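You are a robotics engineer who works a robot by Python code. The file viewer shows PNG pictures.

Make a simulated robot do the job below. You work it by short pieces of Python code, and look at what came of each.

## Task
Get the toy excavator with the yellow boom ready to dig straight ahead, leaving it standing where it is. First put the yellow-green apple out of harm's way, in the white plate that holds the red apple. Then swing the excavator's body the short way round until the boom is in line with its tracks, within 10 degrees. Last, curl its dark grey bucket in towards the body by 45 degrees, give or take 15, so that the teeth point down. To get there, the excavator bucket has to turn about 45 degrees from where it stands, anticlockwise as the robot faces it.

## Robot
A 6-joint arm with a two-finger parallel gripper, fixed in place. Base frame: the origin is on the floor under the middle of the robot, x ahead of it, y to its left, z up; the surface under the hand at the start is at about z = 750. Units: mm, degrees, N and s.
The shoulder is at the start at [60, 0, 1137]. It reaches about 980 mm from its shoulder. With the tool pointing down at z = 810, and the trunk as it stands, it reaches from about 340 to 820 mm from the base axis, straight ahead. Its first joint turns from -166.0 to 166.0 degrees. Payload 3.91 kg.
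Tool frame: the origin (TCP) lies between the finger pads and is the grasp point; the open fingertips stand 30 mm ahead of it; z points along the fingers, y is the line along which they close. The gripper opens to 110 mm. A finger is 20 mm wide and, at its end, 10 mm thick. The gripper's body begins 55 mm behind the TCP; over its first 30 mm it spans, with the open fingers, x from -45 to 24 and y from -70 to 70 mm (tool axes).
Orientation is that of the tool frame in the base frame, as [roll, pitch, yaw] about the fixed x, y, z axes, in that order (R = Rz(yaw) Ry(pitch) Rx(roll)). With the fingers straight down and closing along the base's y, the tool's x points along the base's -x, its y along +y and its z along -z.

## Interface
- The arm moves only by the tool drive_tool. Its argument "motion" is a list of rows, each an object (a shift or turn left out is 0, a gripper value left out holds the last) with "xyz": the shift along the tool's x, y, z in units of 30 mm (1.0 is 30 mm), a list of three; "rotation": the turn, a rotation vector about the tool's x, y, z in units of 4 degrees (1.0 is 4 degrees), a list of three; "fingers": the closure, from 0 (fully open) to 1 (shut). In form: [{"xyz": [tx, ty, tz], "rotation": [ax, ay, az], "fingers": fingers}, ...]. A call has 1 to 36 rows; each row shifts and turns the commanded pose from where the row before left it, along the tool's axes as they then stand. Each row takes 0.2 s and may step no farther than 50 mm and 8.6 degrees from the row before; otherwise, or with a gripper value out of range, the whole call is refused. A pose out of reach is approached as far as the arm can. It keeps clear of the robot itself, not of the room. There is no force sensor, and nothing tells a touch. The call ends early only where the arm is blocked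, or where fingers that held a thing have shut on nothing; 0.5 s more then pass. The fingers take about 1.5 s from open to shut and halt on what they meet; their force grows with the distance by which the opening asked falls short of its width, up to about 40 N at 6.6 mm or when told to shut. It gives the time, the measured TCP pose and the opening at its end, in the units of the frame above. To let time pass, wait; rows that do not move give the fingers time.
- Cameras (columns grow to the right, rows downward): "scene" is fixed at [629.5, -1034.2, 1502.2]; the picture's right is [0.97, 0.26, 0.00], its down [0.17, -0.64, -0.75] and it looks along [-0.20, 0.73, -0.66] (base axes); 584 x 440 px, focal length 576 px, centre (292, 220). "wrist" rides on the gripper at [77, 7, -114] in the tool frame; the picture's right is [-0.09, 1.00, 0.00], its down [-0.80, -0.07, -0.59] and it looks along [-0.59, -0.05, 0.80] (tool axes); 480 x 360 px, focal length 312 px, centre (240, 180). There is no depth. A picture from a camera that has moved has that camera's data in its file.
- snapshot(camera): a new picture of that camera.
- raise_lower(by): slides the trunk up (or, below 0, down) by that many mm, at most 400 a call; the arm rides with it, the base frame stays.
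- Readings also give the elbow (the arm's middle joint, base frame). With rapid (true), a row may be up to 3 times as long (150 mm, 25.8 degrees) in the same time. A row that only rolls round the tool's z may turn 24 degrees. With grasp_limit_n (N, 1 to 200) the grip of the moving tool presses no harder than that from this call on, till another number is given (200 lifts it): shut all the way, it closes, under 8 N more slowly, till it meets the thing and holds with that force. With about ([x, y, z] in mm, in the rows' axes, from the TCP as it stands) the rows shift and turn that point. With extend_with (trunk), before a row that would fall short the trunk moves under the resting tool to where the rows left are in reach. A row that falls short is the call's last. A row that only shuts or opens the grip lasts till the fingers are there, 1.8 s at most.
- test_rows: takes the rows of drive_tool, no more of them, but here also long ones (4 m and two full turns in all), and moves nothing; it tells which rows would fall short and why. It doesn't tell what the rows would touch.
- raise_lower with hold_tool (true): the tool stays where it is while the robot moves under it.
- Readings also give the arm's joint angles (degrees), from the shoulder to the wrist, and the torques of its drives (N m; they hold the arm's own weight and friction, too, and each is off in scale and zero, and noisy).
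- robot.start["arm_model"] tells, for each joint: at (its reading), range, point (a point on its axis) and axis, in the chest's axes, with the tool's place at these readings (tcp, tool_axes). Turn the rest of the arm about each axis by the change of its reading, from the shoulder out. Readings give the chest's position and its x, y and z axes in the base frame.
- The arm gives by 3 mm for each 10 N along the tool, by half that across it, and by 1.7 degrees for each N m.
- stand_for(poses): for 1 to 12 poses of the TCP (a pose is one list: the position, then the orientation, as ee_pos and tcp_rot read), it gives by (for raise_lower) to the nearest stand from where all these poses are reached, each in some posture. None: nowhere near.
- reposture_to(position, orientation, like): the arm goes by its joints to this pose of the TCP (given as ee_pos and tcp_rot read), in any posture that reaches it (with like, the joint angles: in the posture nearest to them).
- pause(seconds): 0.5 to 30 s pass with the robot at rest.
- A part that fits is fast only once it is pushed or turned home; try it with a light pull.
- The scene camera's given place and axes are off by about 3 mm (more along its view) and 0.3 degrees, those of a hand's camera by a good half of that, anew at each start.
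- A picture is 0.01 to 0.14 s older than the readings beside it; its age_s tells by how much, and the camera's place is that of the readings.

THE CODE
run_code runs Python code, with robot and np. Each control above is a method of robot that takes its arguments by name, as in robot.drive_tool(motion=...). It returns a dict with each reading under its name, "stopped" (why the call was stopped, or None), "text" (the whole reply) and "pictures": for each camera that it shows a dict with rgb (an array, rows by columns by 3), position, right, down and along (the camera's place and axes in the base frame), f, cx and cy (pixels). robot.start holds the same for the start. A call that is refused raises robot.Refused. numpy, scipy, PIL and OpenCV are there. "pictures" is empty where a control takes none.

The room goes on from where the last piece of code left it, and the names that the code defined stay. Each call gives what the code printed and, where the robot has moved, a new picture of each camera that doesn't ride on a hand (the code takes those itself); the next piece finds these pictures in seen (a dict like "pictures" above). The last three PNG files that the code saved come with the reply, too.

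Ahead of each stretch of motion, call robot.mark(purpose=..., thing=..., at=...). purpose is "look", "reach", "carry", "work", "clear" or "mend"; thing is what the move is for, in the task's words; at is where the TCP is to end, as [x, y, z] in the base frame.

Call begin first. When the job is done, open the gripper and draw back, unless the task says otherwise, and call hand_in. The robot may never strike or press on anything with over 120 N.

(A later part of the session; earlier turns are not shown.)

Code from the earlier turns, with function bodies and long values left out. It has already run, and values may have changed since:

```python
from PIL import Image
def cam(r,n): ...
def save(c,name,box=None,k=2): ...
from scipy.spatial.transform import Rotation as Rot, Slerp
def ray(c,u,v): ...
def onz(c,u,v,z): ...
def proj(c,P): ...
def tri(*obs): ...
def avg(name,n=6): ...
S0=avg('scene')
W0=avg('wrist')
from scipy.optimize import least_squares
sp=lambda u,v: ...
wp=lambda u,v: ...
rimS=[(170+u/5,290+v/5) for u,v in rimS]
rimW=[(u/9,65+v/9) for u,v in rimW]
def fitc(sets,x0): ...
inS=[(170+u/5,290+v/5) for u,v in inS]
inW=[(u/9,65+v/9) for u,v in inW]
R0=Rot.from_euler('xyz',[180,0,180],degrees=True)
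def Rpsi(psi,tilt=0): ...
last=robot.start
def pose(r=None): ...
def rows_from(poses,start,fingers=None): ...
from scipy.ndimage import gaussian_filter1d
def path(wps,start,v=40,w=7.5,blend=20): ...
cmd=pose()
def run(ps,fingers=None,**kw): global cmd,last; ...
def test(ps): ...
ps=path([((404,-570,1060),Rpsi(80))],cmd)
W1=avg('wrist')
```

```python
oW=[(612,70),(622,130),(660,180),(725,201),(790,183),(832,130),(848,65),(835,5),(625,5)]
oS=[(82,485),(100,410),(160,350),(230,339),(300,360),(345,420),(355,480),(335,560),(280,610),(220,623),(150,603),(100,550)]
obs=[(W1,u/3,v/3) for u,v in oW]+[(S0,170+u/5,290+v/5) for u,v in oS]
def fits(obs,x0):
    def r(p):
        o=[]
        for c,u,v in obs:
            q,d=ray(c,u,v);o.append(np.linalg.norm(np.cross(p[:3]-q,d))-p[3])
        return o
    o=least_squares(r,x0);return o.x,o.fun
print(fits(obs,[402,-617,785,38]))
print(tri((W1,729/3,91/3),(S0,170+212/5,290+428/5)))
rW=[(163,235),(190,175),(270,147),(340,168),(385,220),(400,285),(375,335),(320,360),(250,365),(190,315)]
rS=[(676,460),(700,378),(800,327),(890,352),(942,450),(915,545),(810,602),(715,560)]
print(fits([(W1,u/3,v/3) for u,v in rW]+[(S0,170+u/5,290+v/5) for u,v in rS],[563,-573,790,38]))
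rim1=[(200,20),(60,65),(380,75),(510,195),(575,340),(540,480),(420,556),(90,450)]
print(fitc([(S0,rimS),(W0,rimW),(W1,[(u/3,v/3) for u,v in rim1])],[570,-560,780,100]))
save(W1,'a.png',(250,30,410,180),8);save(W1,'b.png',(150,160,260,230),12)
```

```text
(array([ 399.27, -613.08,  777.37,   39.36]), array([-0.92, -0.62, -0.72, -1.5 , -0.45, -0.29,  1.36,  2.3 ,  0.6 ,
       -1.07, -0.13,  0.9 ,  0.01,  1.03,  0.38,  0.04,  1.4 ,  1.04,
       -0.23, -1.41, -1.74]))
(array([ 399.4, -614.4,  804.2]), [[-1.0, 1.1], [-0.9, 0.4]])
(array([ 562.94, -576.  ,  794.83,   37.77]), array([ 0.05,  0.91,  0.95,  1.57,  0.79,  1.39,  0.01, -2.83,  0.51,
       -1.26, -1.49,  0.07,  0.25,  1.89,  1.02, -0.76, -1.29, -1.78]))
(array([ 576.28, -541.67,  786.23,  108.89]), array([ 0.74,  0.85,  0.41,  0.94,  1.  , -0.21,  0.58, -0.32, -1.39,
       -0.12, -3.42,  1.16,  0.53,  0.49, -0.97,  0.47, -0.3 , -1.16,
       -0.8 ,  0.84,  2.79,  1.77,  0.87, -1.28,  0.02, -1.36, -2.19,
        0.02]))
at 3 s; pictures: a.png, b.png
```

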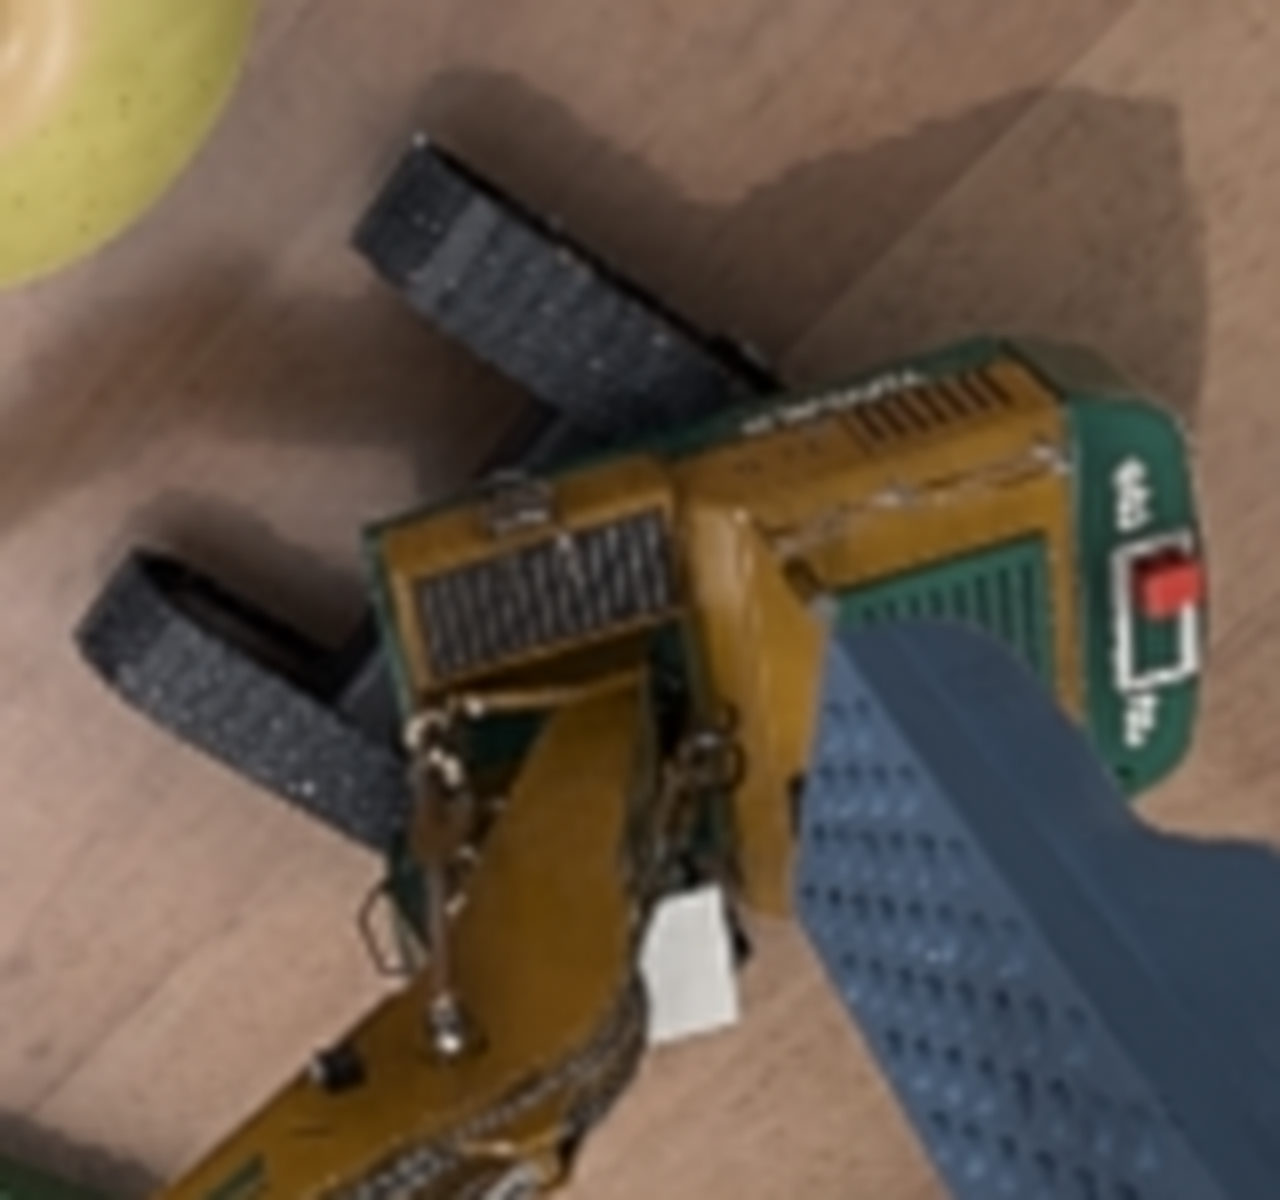

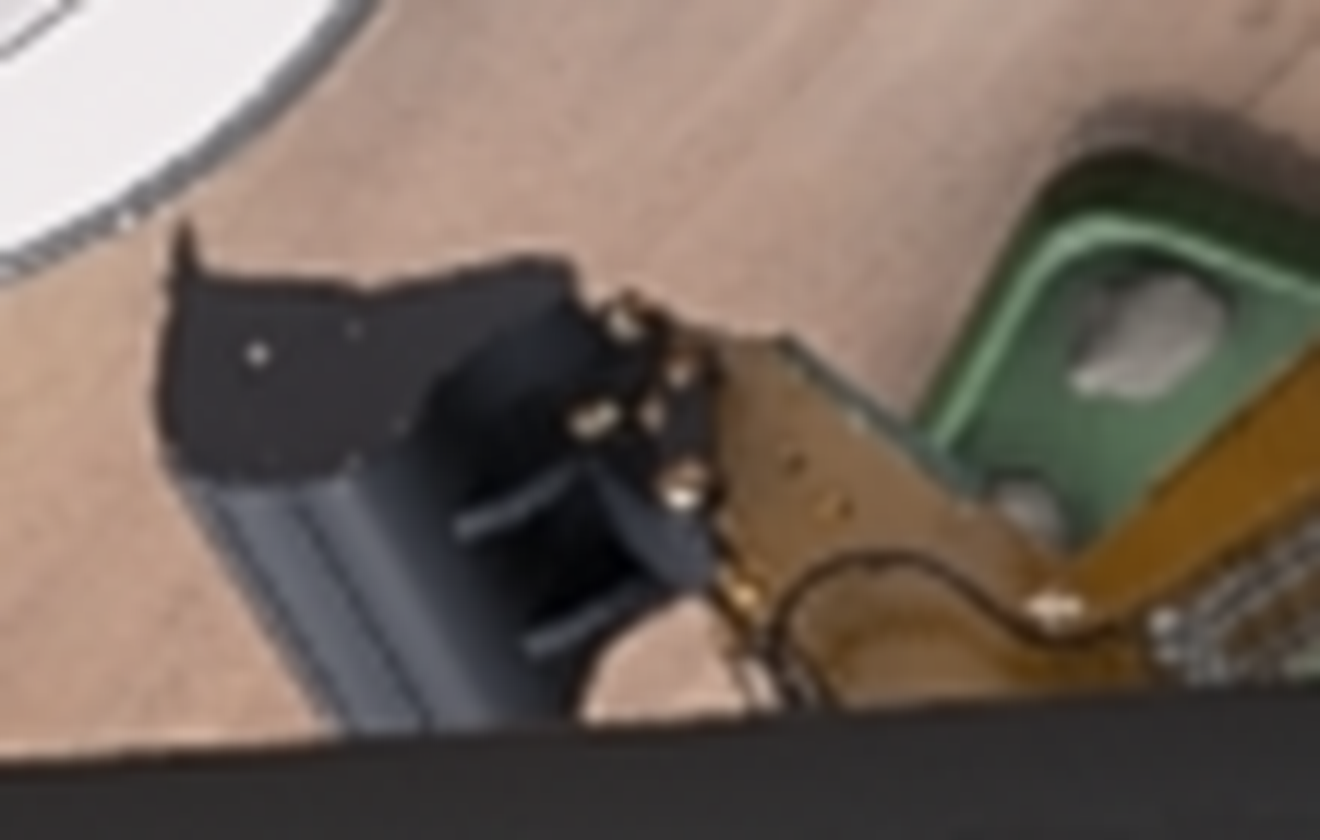

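```python
robot.mark(purpose='reach',thing='yellow-green apple',at=[400,-615,802])
run(path([((400,-615,880),Rpsi(90))],cmd),0)
W2=avg('wrist');save(W2,'w2.png',k=3)
```

```text
6 rows; stopped None pos [400.9, -615.3, 879.2] rot [180.0, -0.2, -90.3] open 110.1 err [ 0.9 -0.3 -0.8] [-0.   0.2  0.3] 
 j [60.9, 65.4, 0.0, 60.3, -0.2, 54.2, -150.5] 
 tq [0.28, -33.48, -1.45, -5.48, -0.17, -0.11, -0.08]
at 5 s; pictures: scene, w2.png
```

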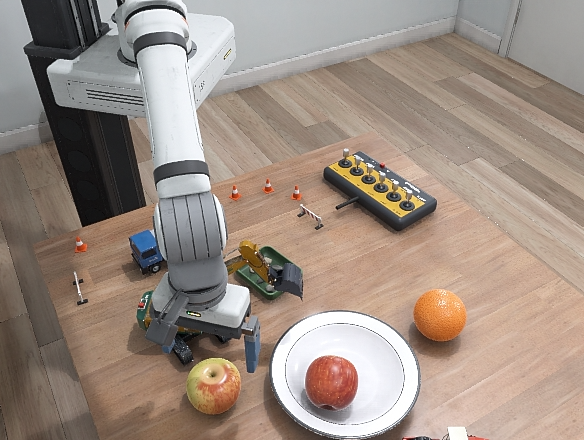

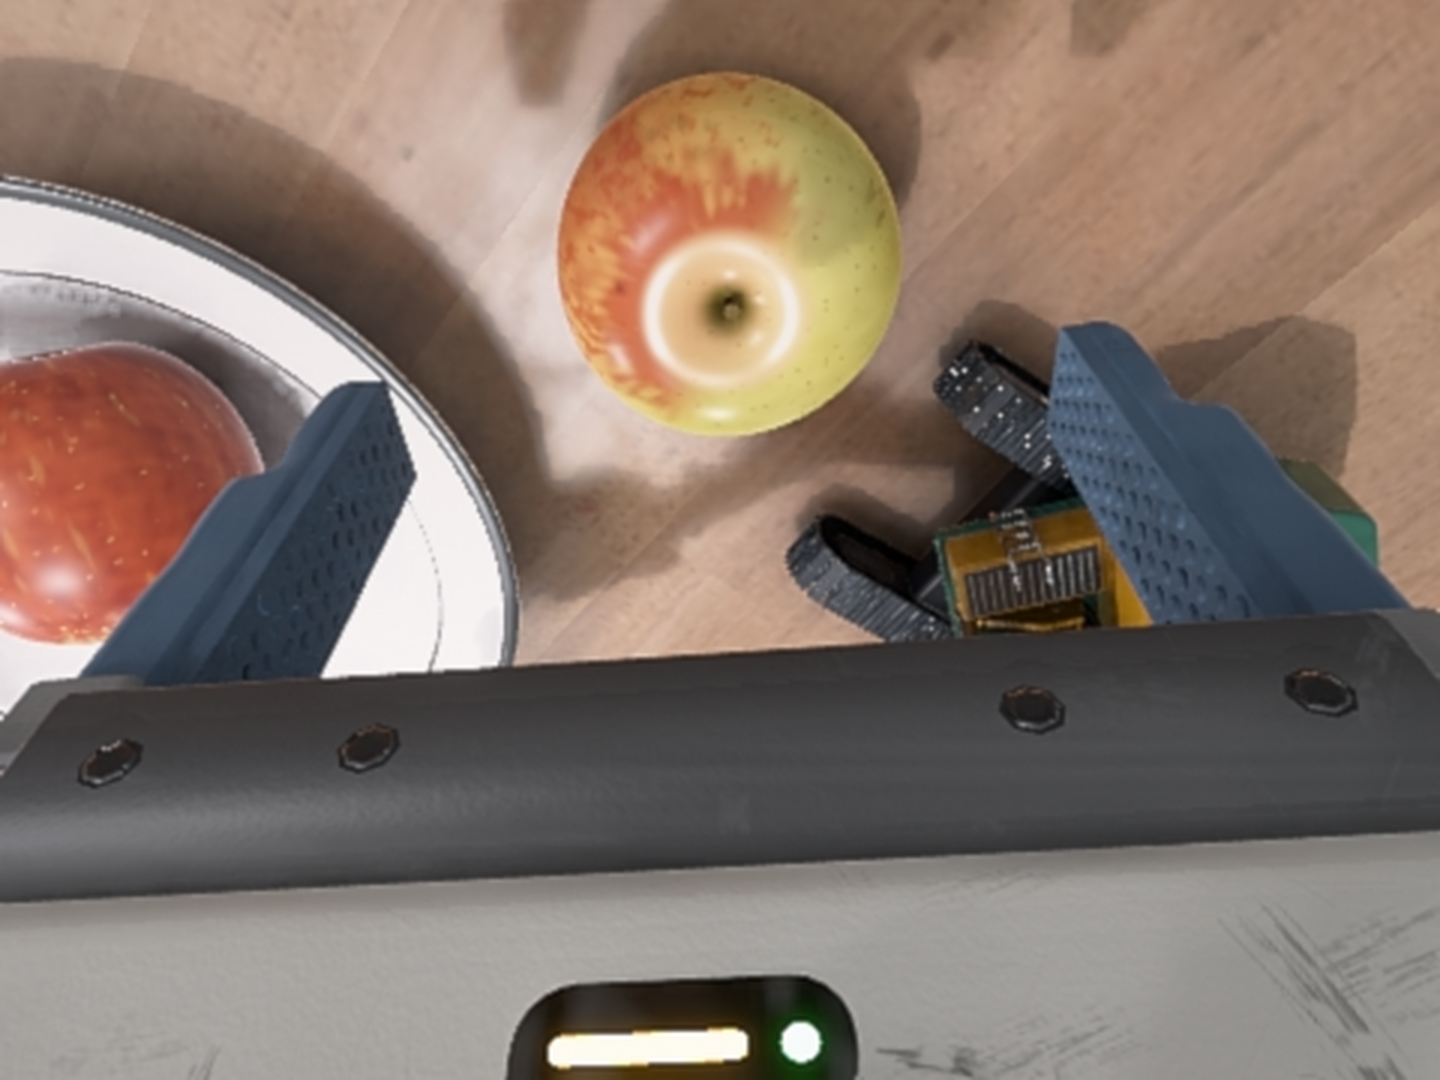

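```python
o2=[(558,265),(580,180),(640,103),(725,71),(820,105),(880,180),(902,265),(880,350),(810,412),(720,436),(640,412),(580,350)]
ob2=[(W2,u/3,v/3) for u,v in o2]
print(fits(obs+ob2,[402,-617,785,38])[0])
print(fits(obs[9:]+ob2,[402,-617,785,38])[0])
print(np.array([onz(*o,787) for o in ob2]))
a1=lambda u,v:(W1,250+u/8,30+v/8); sc=lambda u,v:(S0,120+u/7,230+v/7)
print('track corner',onz(W2,972/3,341/3,762),onz(W2,933/3,385/3,762),onz(*a1(422,137),762),onz(*a1(352,240),762))
print('deck corner',tri((W2,934/3,534/3),a1(365,528),sc(575,715)))
print('stem',tri((W2,730/3,308/3),(W1,729/3,91/3),(S0,170+212/5,290+428/5)))
```

```text
[ 398.63 -612.51  776.9    39.67]
[ 398.3  -610.65  774.17   40.15]
[[ 435.96 -619.35  787.  ]
 [ 427.64 -637.29  787.  ]
 [ 412.64 -651.24  787.  ]
 [ 394.75 -655.56  787.  ]
 [ 375.89 -647.45  787.  ]
 [ 363.49 -631.34  787.  ]
 [ 358.37 -612.15  787.  ]
 [ 363.16 -591.71  787.  ]
 [ 380.46 -576.49  787.  ]
 [ 403.53 -571.71  787.  ]
 [ 422.82 -580.43  787.  ]
 [ 434.75 -598.36  787.  ]]
track corner [ 335.19 -580.1   762.  ] [ 345.01 -567.96  762.  ] [ 335.9  -582.55  762.  ] [ 345.66 -569.96  762.  ]
deck corner (array([ 349.1, -535.9,  786.8]), [[-1.4, -0.3], [-1.1, 1.8], [-1.8, 0.6]])
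stem (array([ 398.7, -613.4,  803.2]), [[-1.8, -1.6], [-0.1, 2.0], [-1.0, 0.1]])
at 5 s; pictures: none, as the robot has not moved
```

```python
robot.mark(purpose='reach',thing='yellow-green apple',at=[398,-613,797])
ps=path([((398,-613,797),Rpsi(90))],cmd,v=25)
run(ps+[ps[-1]],[0]*len(ps)+[1],grasp_limit_n=18)
W3=avg('wrist',2);save(W3,'w3.png',k=2)
```

```text
7 rows; stopped None pos [398.6, -612.6, 798.0] rot [179.6, 0.0, -89.8] open 76.8 err [0.6 0.4 1. ] [-0.4  0.  -0.2] 
 j [61.0, 73.5, 0.0, 57.0, -0.3, 49.5, -150.9] 
 tq [-0.93, -34.35, -1.44, -5.53, -0.14, 0.07, 0.02]
at 9 s; pictures: scene, w3.png
```

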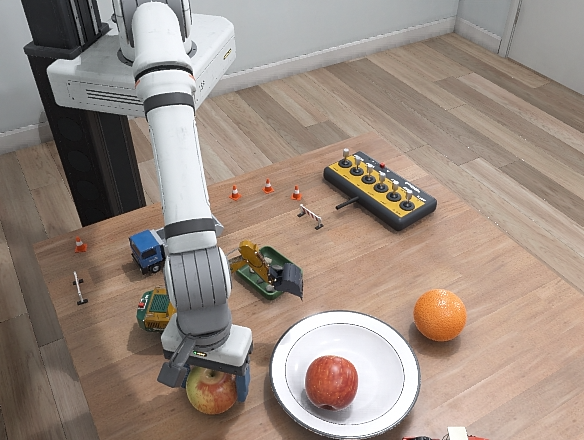

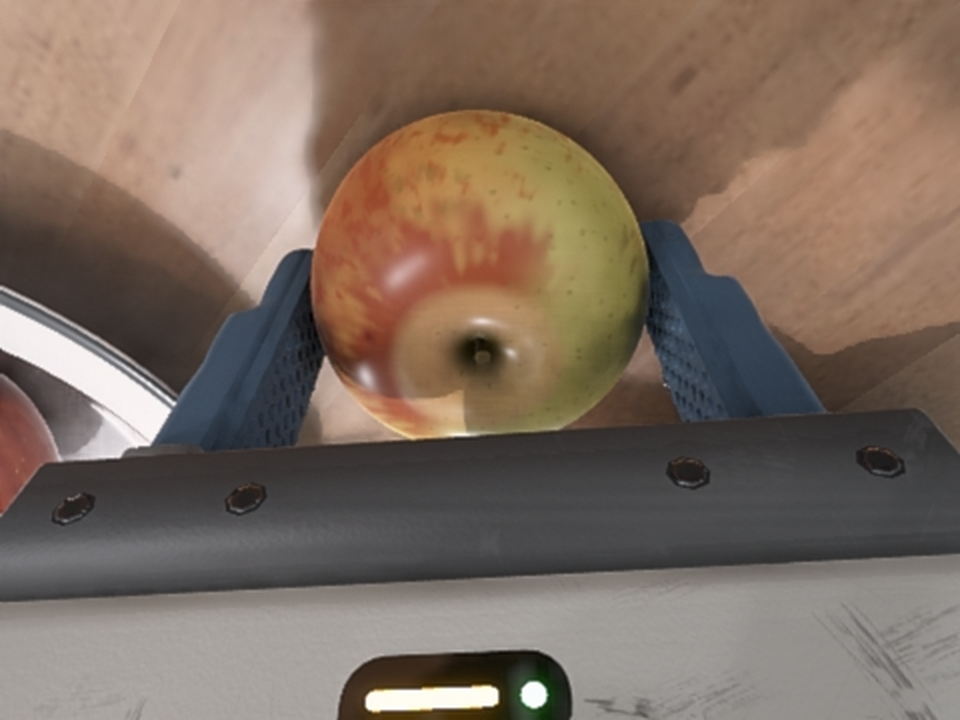

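```python
robot.mark(purpose='carry',thing='yellow-green apple',at=[592,-502,808])
ps=path([((402,-613,895),Rpsi(90)),((555,-555,908),Rpsi(75)),((592,-502,895),Rpsi(68)),((592,-502,826),Rpsi(68))],cmd,v=30,blend=15)
run(ps,1)
W4=avg('wrist',2);save(W4,'w4.png',k=2);S4=avg('scene',3);save(S4,'s4.png',(230,230,460,440),5)
```

```text
16 rows; stopped None pos [592.3, -500.6, 825.9] rot [-179.8, 0.3, -112.0] open 76.0 err [ 0.3  1.4 -0.1] [ 0.2 -0.3  0. ] 
 j [43.3, 76.1, 0.0, 46.0, 0.3, 57.7, -111.4] 
 tq [-0.21, -38.3, -1.07, -5.83, -0.05, -0.05, -0.04]
at 12 s; pictures: scene, w4.png, s4.png
```

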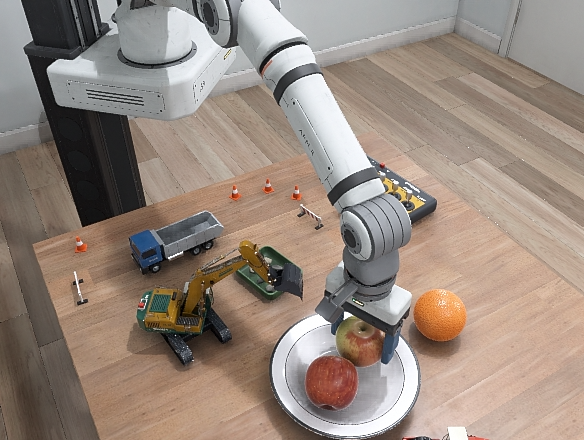

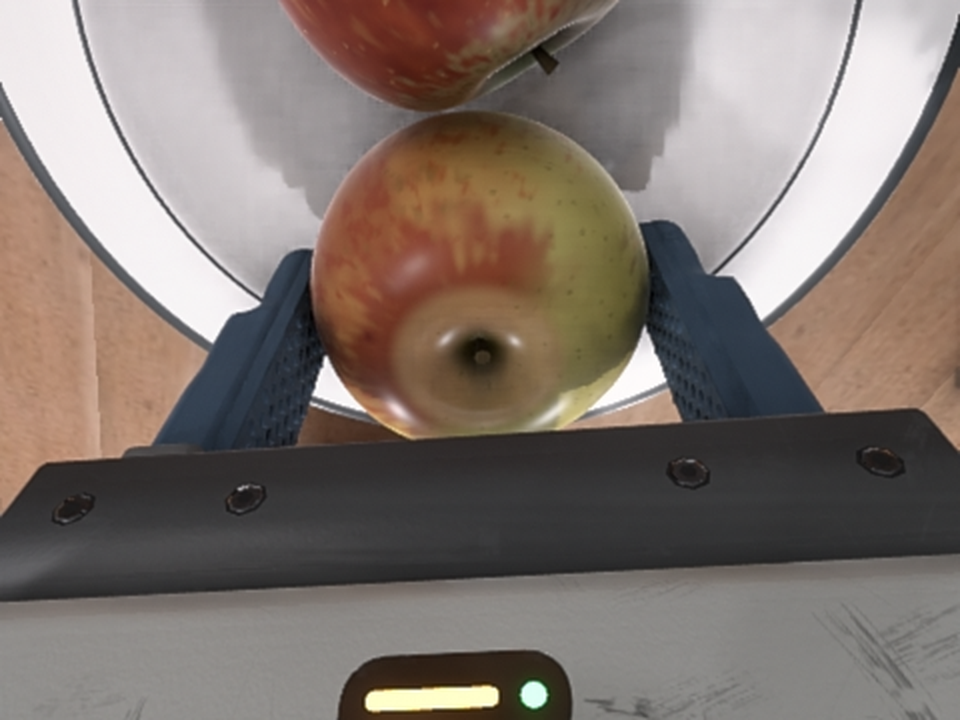

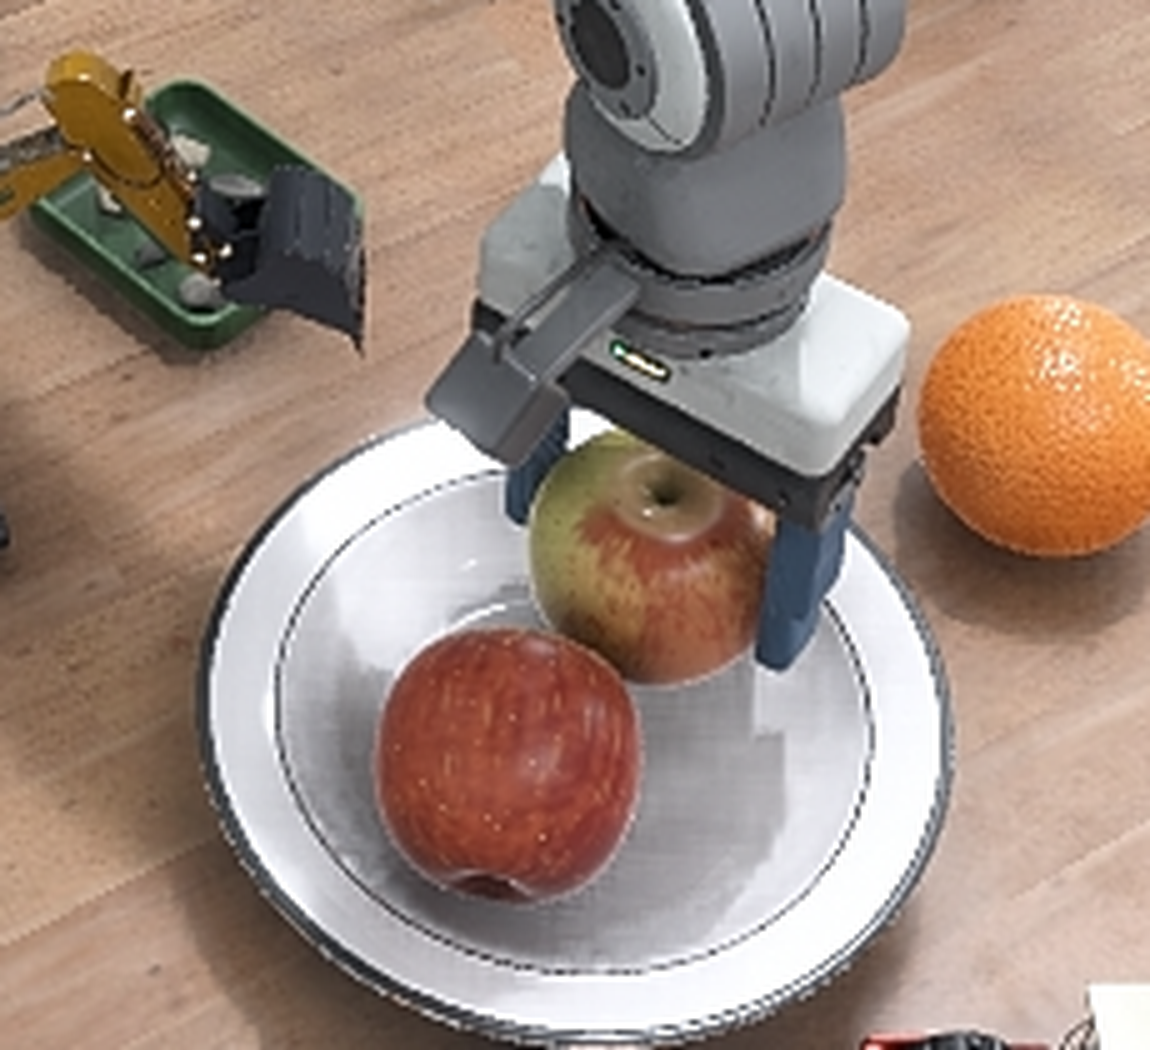

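```python
robot.mark(purpose='carry',thing='yellow-green apple',at=[590,-503,810])
run(path([((590,-503,810),Rpsi(68))],cmd,v=6),1)
W5=avg('wrist',2);save(W5,'w5.png',k=2)
```

```text
5 rows; stopped None pos [591.5, -503.0, 808.5] rot [-179.8, 0.3, -112.0] open 76.0 err [ 1.5  0.  -1.5] [ 0.2 -0.3  0. ] 
 j [43.5, 78.0, 0.0, 44.9, 0.3, 57.0, -111.7] 
 tq [0.38, -37.34, -1.21, -6.3, -0.13, -0.1, 0.08]
at 13 s; pictures: scene, w5.png
```

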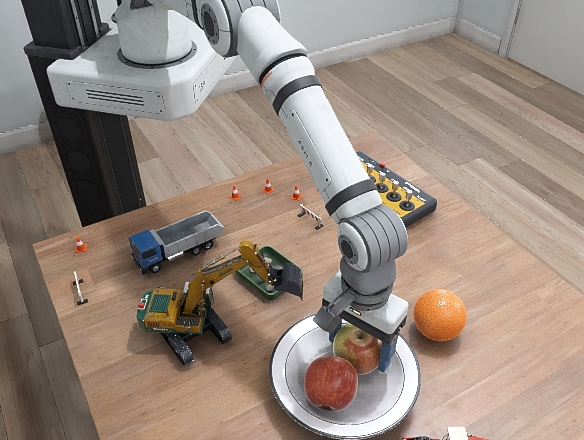

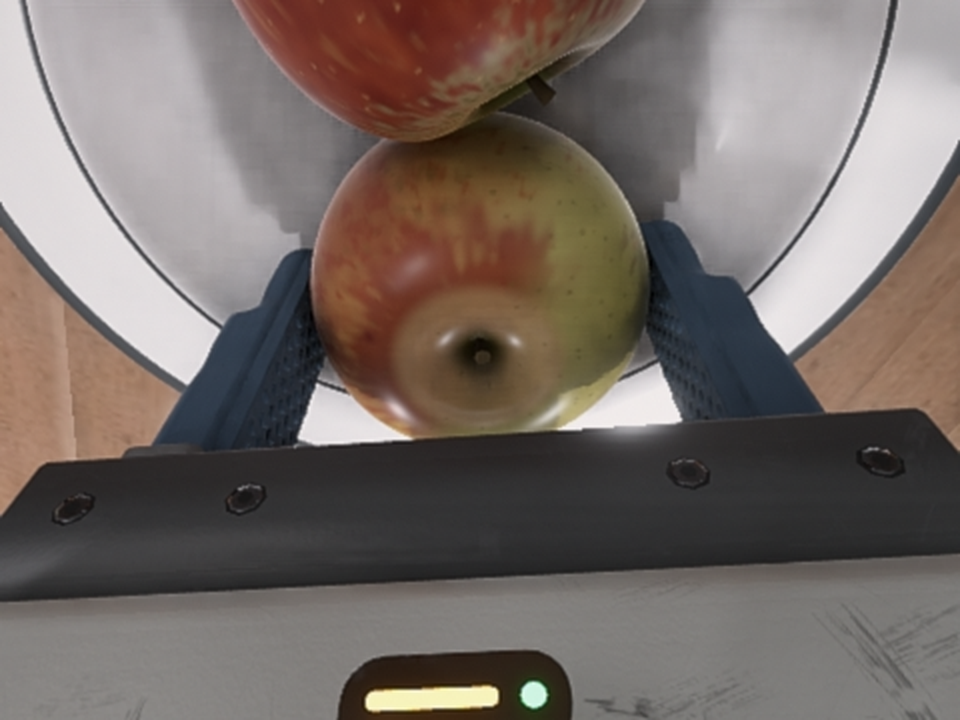

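```python
run(path([((590,-503,805),Rpsi(68))],cmd,v=5),1)
W5=avg('wrist',2);save(W5,'w5.png',k=2)
```

```text
3 rows; stopped None pos [591.2, -503.3, 806.3] rot [-179.8, 0.3, -112.0] open 76.0 err [ 1.2 -0.3  1.3] [ 0.2 -0.3  0. ] 
 j [43.5, 78.3, 0.0, 44.7, 0.3, 56.8, -111.6] 
 tq [-0.53, -34.06, -1.14, -5.71, 0.14, -0.06, -0.09]
at 14 s; pictures: scene, w5.png
```

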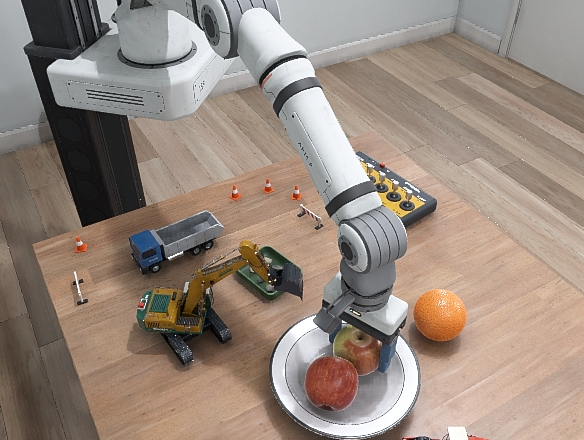

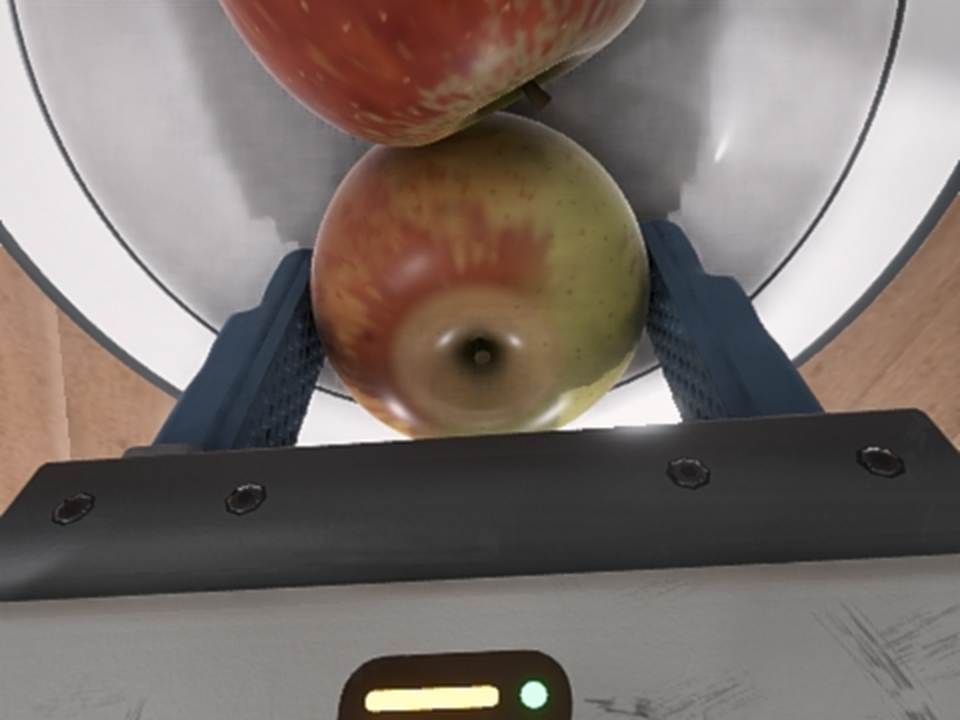

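```python
b1=lambda u,v:(W1,150+u/12,160+v/12); w1=lambda u,v:(W1,u/3,v/3); w2=lambda u,v:(W2,u/3,v/3)
pts={'rod':[sp(545,624),b1(682,490)],'linkstick':[sp(558,722),b1(680,372)],'linkb':[sp(632,700),b1(594,419)],'pivot':[sp(605,792),b1(626,317)],
'tooth':[sp(1018,998),b1(185,220)],'stickpiv':[sp(243,437),b1(1055,606)],'cylpin':[sc(583,362),a1(449,1040)],'lamp':[sc(643,367),a1(338,1068)],
'switch':[sc(147,522),a1(1175,590)],'deck':[sc(575,715),a1(365,528),w2(934,534)],
'gr1':[sc(545,668),a1(412,582),w2(962,575)],'gr2':[sc(392,660),a1(663,510),w2(1097,546)],'vent':[sc(203,570),a1(1047,535)]}
for k,o in pts.items(): print(k,tri(*o))
def ang(a,b): d=b-a;return np.degrees(np.arctan2(d[1],d[0]))
for z in (770,774):
    A=onz(*a1(545,402),z);B=onz(*a1(405,293),z);C=onz(*a1(385,855),z);D=onz(*a1(125,697),z);E=onz(*a1(400,775),z);F=onz(*a1(185,628),z);G=onz(*a1(745,388),z);H=onz(*a1(480,193),z)
    print(z,'R inner',A,B,ang(A,B),'\n L outer',C,D,ang(C,D),'\n L inner',E,F,ang(E,F),'\n R outer',G,H,ang(G,H))
print('ends',ang(onz(*a1(422,137),760),onz(*a1(75,635),760))-90, ang(onz(*w2(972,341),760),onz(*w2(786,560),760))-90)
print('scene tracks',ang(onz(*sc(283,728),750),onz(*sc(447,945),750)),ang(onz(*sc(640,548),772),onz(*sc(765,690),772)))
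print('body',ang(onz(*a1(985,338),785),onz(*a1(365,526),785)),ang(onz(*a1(663,510),800),onz(*a1(412,582),800)),ang(onz(*sc(392,660),800),onz(*sc(545,668),800)))
import cv2
def ortho(c,z,box,k=5):
    xs=np.arange(box[0],box[2],1/k);ys=np.arange(box[3],box[1],-1/k);X,Y=np.meshgrid(xs,ys)
    uv=proj(c,np.stack([X,Y,0*X+z],-1)).astype(np.float32)-.5
    return cv2.remap(np.asarray(c['rgb']).astype(np.uint8),uv[...,0],uv[...,1],cv2.INTER_CUBIC)
Image.fromarray(ortho(W1,772,(220,-620,460,-400))).save('a.png')
Image.fromarray(ortho(S0,772,(200,-620,460,-380))).save('b.png')
```

```text
rod (array([ 448.3, -489.1,  896.3]), [[0.0, -0.1], [-0.0, -0.1]])
linkstick (array([ 449.6, -490. ,  882.4]), [[-0.0, 0.1], [-0.0, 0.1]])
linkb (array([ 456.9, -487.8,  885.2]), [[-0.1, 0.2], [-0.0, 0.4]])
pivot (array([ 454.8, -490.4,  874.2]), [[0.1, -0.2], [0.0, -0.3]])
tooth (array([ 498.4, -487.1,  850. ]), [[-0.1, 0.3], [-0.1, 0.4]])
stickpiv (array([ 418. , -492.8,  918.6]), [[-0.0, 0.2], [-0.0, 0.3]])
cylpin (array([ 350.5, -505.9,  870.2]), [[-0.3, 0.4], [-0.3, 0.7]])
lamp (array([ 363.8, -504.4,  871.2]), [[-0.2, 0.2], [-0.2, 0.4]])
switch (array([ 247.5, -526.8,  812.1]), [[-1.1, -0.2], [-1.8, 0.4]])
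deck (array([ 349.1, -535.9,  786.8]), [[-1.8, 0.6], [-1.1, 1.8], [-1.4, -0.3]])
gr1 (array([ 344.7, -535.2,  803.2]), [[-1.1, -0.4], [-0.7, 1.0], [-1.3, -1.4]])
gr2 (array([ 312.1, -542.6,  805. ]), [[-1.2, -0.6], [-0.8, 0.5], [-1.8, -1.1]])
vent (array([ 265.2, -535.9,  811.5]), [[-1.2, -0.1], [-1.9, 0.6]])
770 R inner [ 319.83 -546.56  770.  ] [ 339.56 -564.28  770.  ] -41.93968330817585 
 L outer [ 343.18 -476.02  770.  ] [ 382.48 -508.31  770.  ] -39.412218011184486 
 L inner [ 340.71 -489.95  770.  ] [ 372.71 -518.46  770.  ] -41.70835629595874 
 R outer [ 291.69 -545.17  770.  ] [ 329.39 -576.45  770.  ] -39.686992482237876
774 R inner [ 320.67 -548.03  774.  ] [ 340.17 -565.55  774.  ] -41.93968330817599 
 L outer [ 343.76 -478.29  774.  ] [ 382.61 -510.22  774.  ] -39.412218011184414 
 L inner [ 341.32 -492.06  774.  ] [ 372.95 -520.25  774.  ] -41.708356295958716 
 R outer [ 292.85 -546.65  774.  ] [ 330.12 -577.58  774.  ] -39.686992482237876
ends -38.56127710041475 -37.59497040470259
scene tracks -36.90707068594433 -36.75224062018664
body 11.116796744653712 10.460187797104274 11.342277787705413
at 14 s; pictures: a.png, b.png
```

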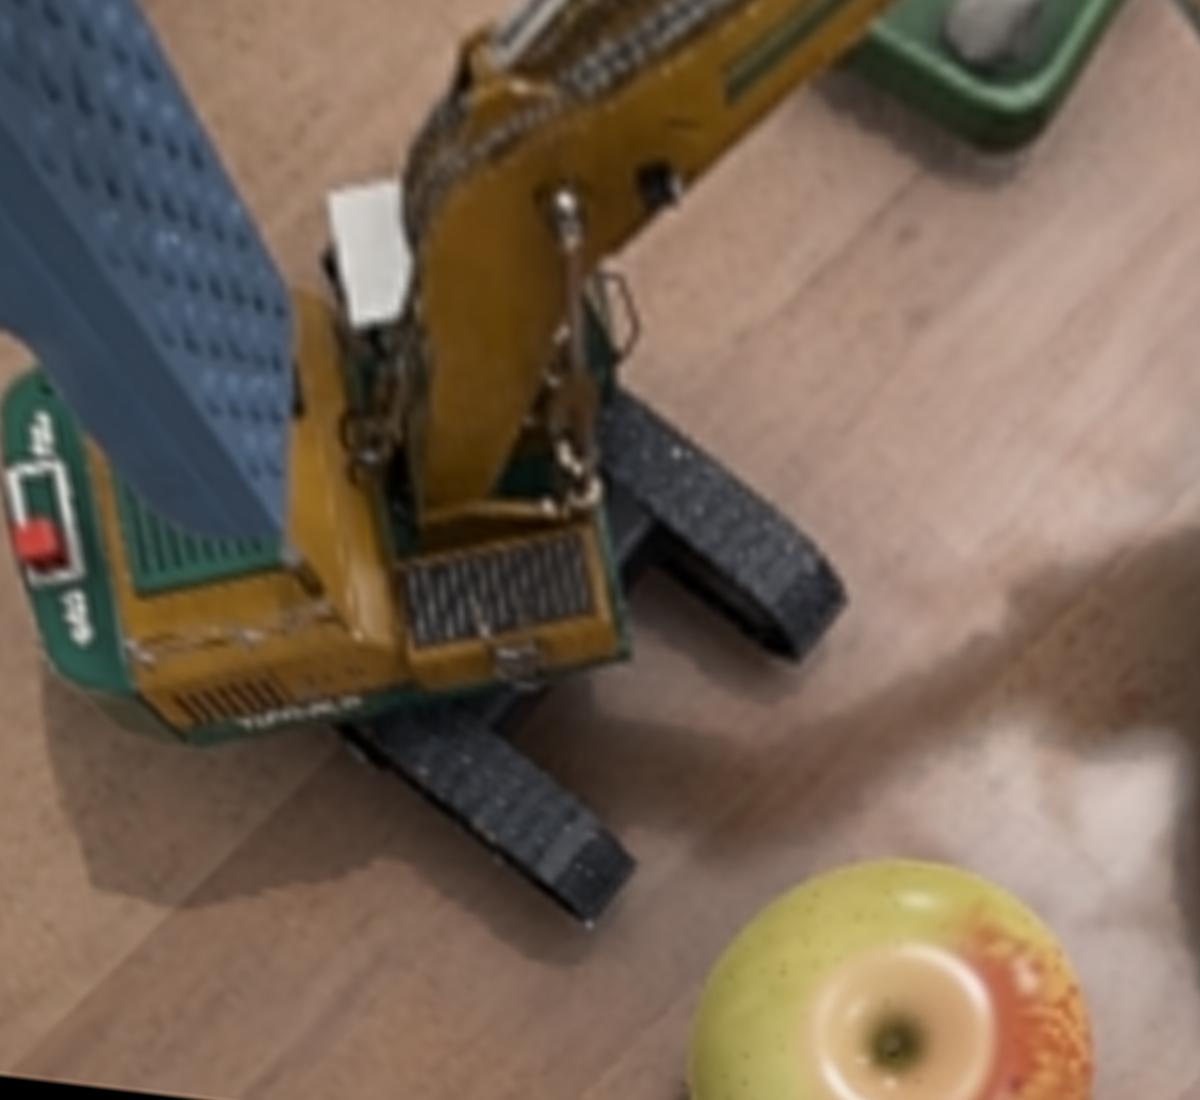

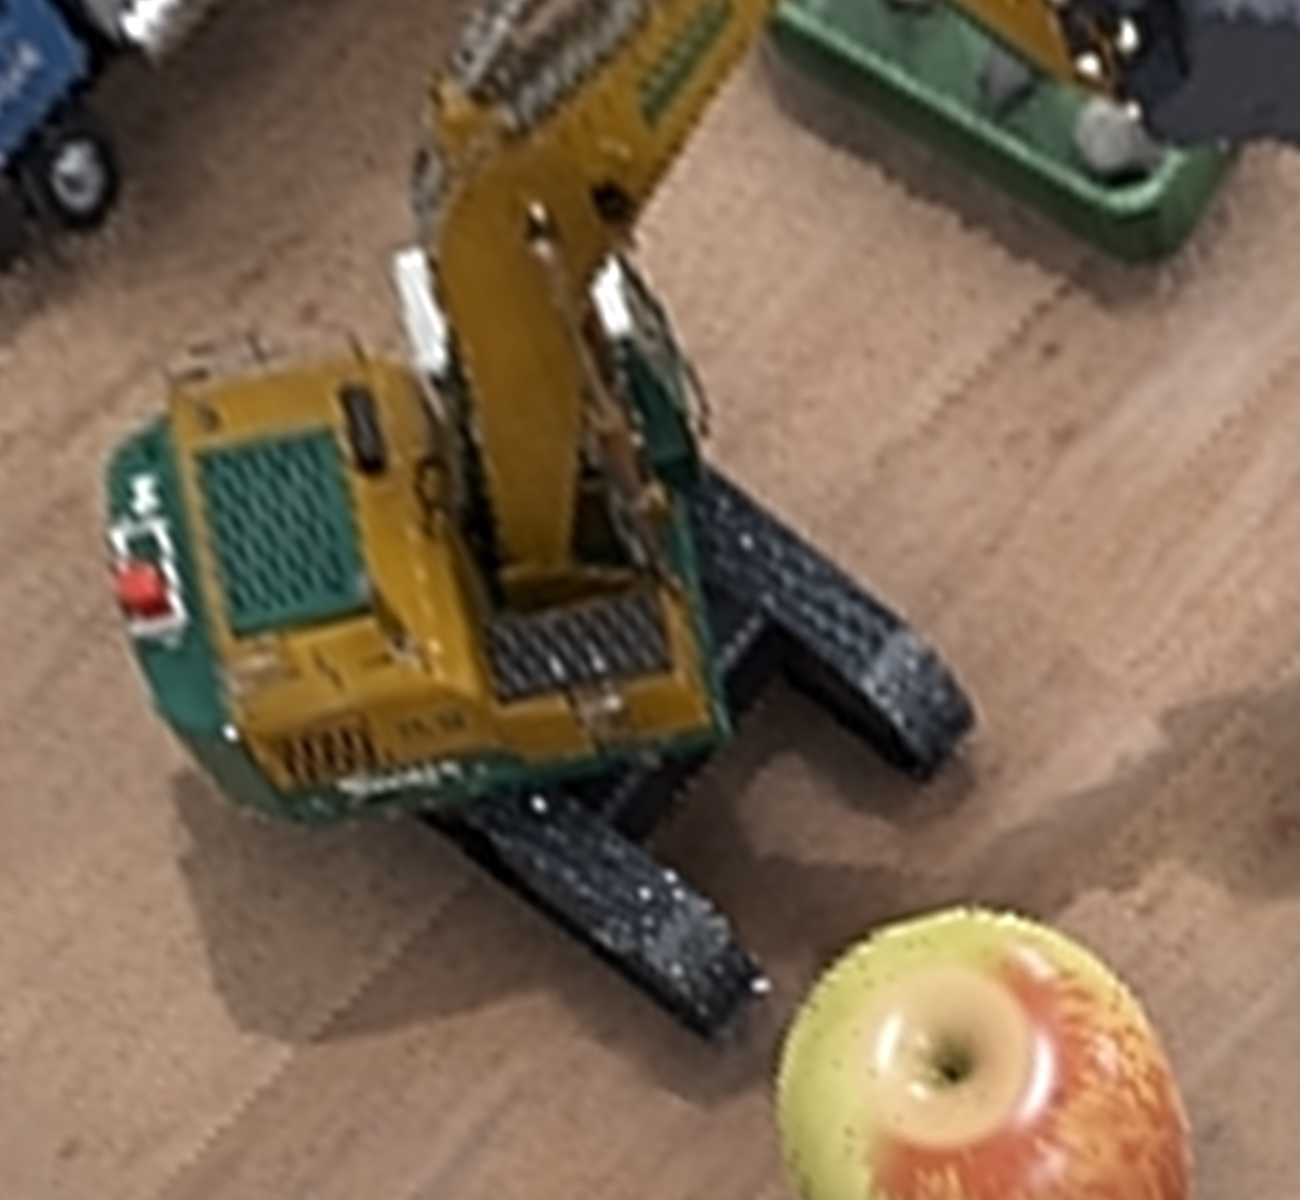

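```python
from PIL import ImageDraw
C0=np.array([313,-507,0.])
def E(h,r,n,z):
    a=np.radians(h);r,n,z=np.broadcast_arrays(r,n,z)
    return np.stack([C0[0]+r*np.cos(a)-n*np.sin(a),C0[1]+r*np.sin(a)+n*np.cos(a),z*1.0],-1)
def side(c,h,n,name,box=(70,810,210,970),k=7):
    rs=np.arange(box[0],box[2],1/k);zs=np.arange(box[3],box[1],-1/k);X,Z=np.meshgrid(rs,zs)
    uv=proj(c,E(h,X,n,Z)).astype(np.float32)-.5
    img=(255*(np.asarray(c['rgb'])/255.)**0.7).astype(np.uint8)
    im=Image.fromarray(cv2.remap(img,uv[...,0],uv[...,1],cv2.INTER_CUBIC));d=ImageDraw.Draw(im)
    for r in range(box[0],box[2],10):
        d.text(((r-box[0])*k,0),str(r),fill='red')
        for z in range(box[1],box[3],10): x,y=(r-box[0])*k,(box[3]-z)*k;d.ellipse((x-1,y-1,x+1,y+1),fill='cyan')
    for z in range(box[1],box[3],10): d.text((3,(box[3]-z)*k-5),str(z),fill='red')
    im.save(name)
side(S0,11,-9,'a.png');side(S0,11,-19,'b.png',(120,830,210,910),11);side(W0,11,17,'c.png',(120,830,210,910),11)
```

```text
at 14 s; pictures: a.png, b.png, c.png
```

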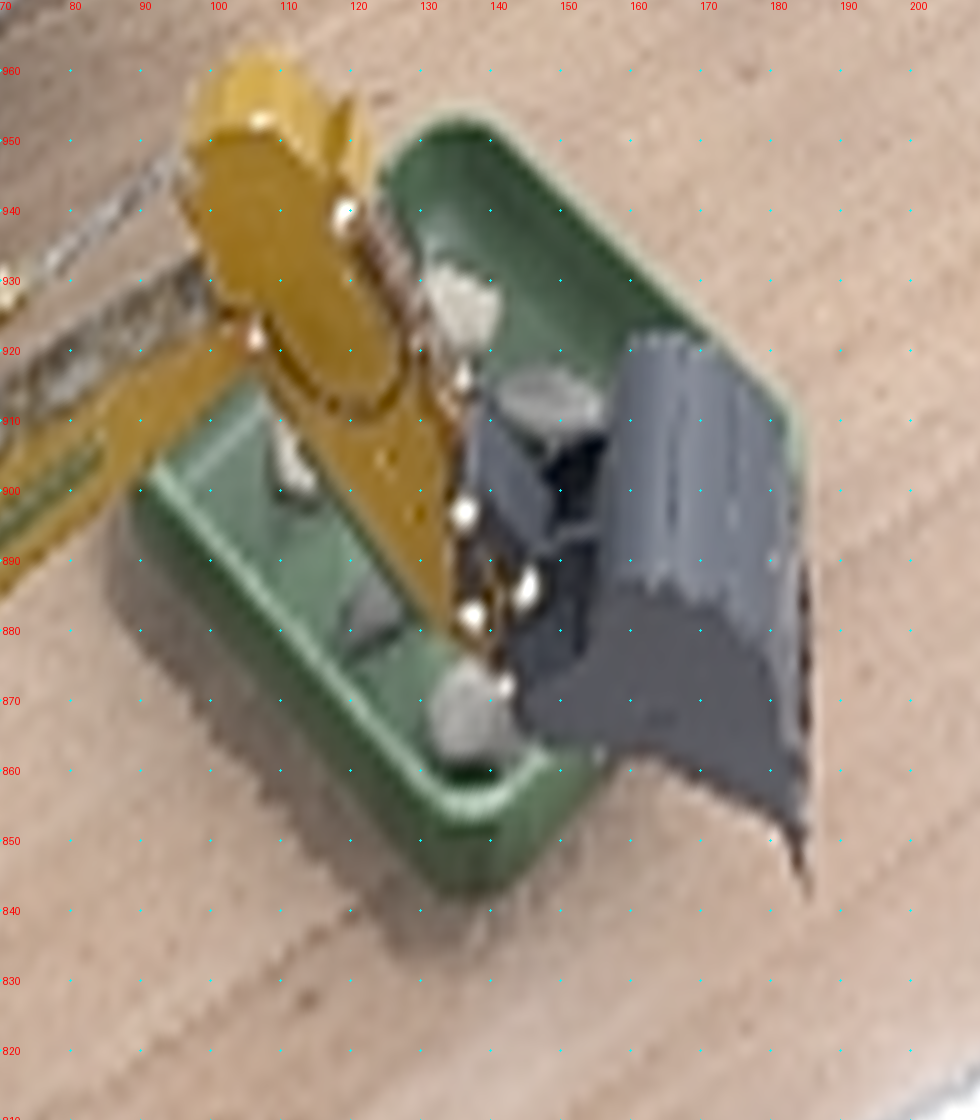

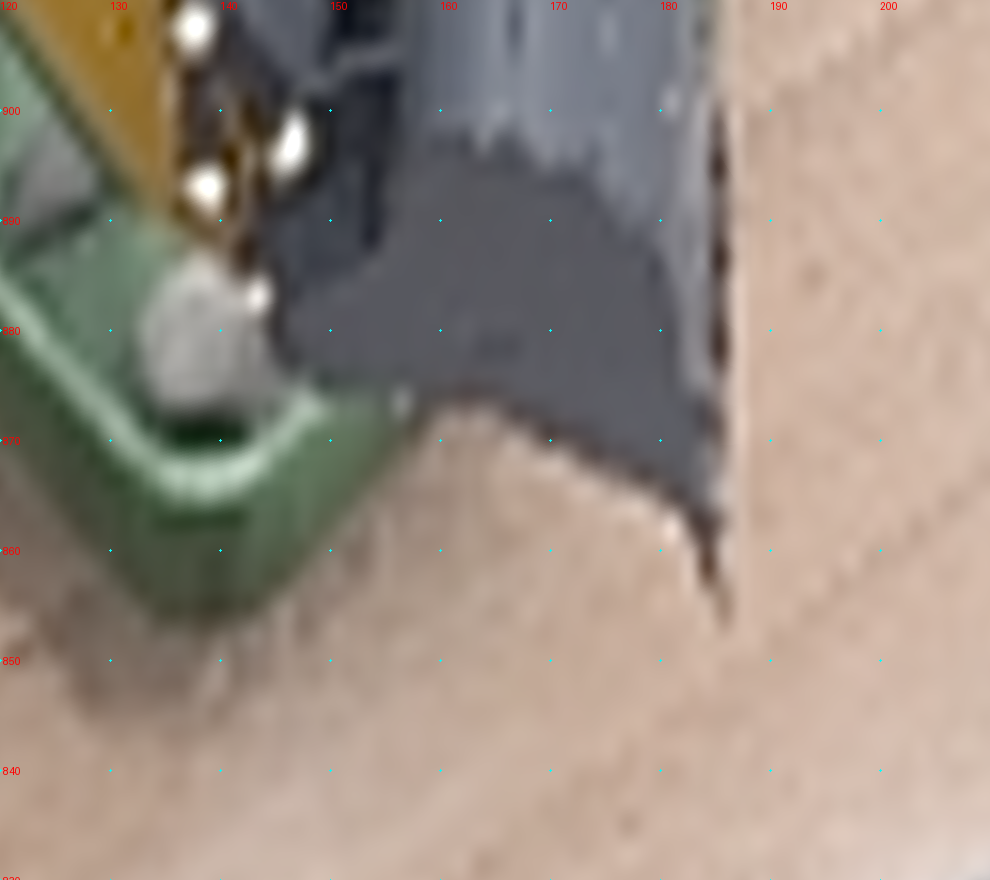

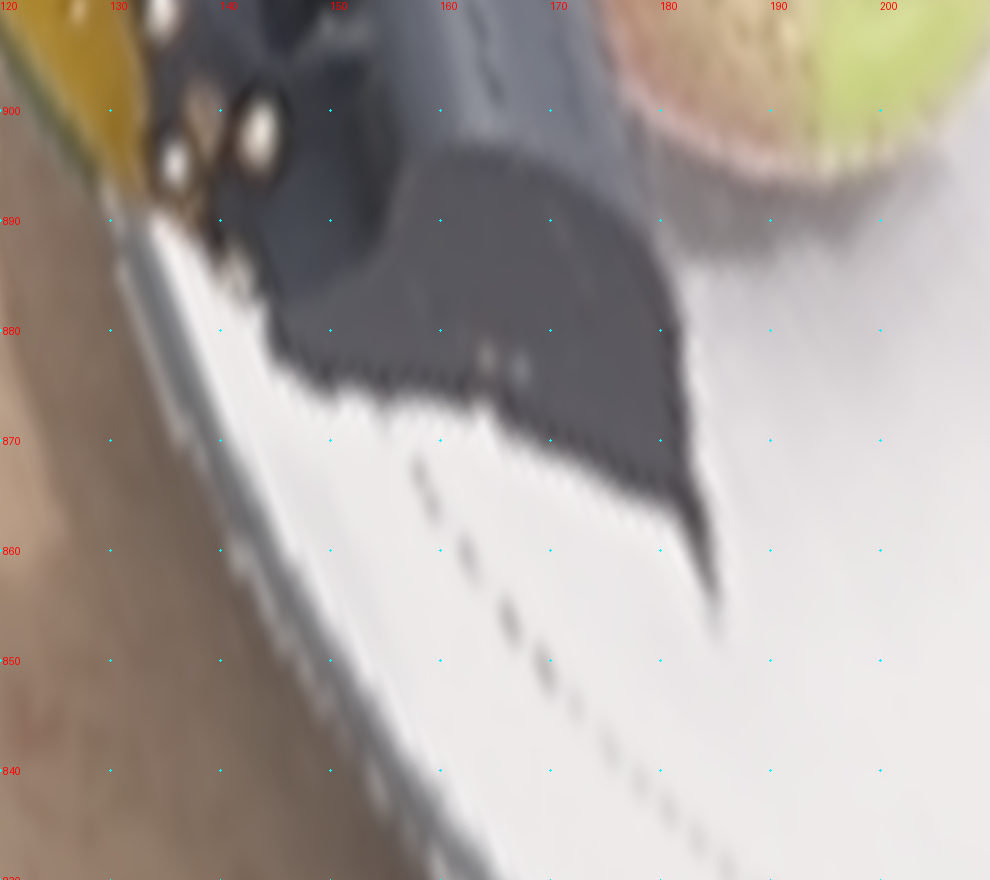

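```python
def RE(h,out=8,lat=0):
    return Rot.from_euler('z',h,degrees=True)*Rot.from_euler('y',out,degrees=True)*Rot.from_euler('x',-lat,degrees=True)*Rpsi(90)
def tipPose(h,r,n,z,out=8,lat=0):
    R=RE(h,out,lat);return E(h,r,n,z)-R.apply([0,0,30]),R
print(tipPose(11,170,40,876)[0],RE(11).as_matrix())
up=(np.array([590,-503,872.]),Rpsi(68))
test([up,tipPose(11,230,40,876,4),tipPose(11,170,37,876)]+[tipPose(h,170,27,876) for h in (11,0,-10,-20,-30,-39)]+[tipPose(-39,185,0,905),tipPose(-39,190,0,855)])
print(robot.stand_for(poses=[list(tipPose(-39,190,0,860,o)[0])+list(tipPose(-39,190,0,860,o)[1].as_euler('xyz',degrees=True)) for o in (8,)]))
```

```text
[ 476.34 -434.5   905.71] [[ 0.19 -0.97 -0.14]
 [-0.98 -0.19 -0.03]
 [ 0.    0.14 -0.99]]
every row is in reach
{'stopped': None, 'text': 'by: None', 'by': None, 'pictures': {}}
at 14 s; pictures: scene
```

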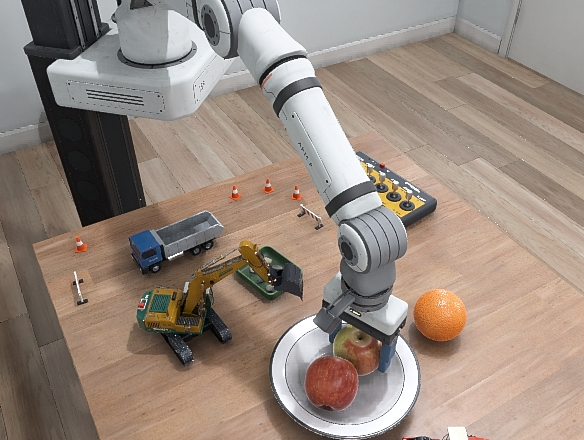

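```python
robot.mark(purpose='clear',thing='yellow-green apple',at=[590,-503,868])
ps=path([((590,-503,868),Rpsi(68))],cmd,v=30)
run([cmd]+ps,0.15)
W6=avg('wrist',2);save(W6,'w6.png',k=2)
if last['stopped'] is None and last['opening']>88:
    g=tipPose(11,170,37,877)
    robot.mark(purpose='reach',thing="excavator's bucket, to swing the body",at=g[0].round().tolist())
    run(path([tipPose(11,232,42,877,5),g],cmd,v=22,w=6,blend=10),1)
    W7=avg('wrist');save(W7,'w7.png',k=3);S7=avg('scene');save(S7,'s7.png',(120,170,440,440),4)
```

```text
6 rows; stopped None pos [589.8, -503.1, 867.9] rot [179.9, -0.1, -112.0] open 93.2 err [-0.2 -0.1 -0.1] [-0.1  0.1  0. ] 
 j [43.4, 71.8, 0.0, 48.4, -0.2, 59.9, -111.3] 
 tq [-0.52, -34.66, -1.15, -6.4, -0.04, 0.05, -0.02]
11 rows; stopped None pos [477.2, -436.3, 906.0] rot [171.7, -0.3, -78.9] open 41.4 err [ 0.28  1.15 -0.71] [-0.3   0.31 -0.06] 
 j [44.0, 52.1, 0.0, 84.7, -9.2, 48.1, -138.5] 
 tq [-0.61, -30.38, -1.21, -5.14, -0.19, 0.24, 0.05]
at 21 s; pictures: scene, w6.png, w7.png, s7.png
```

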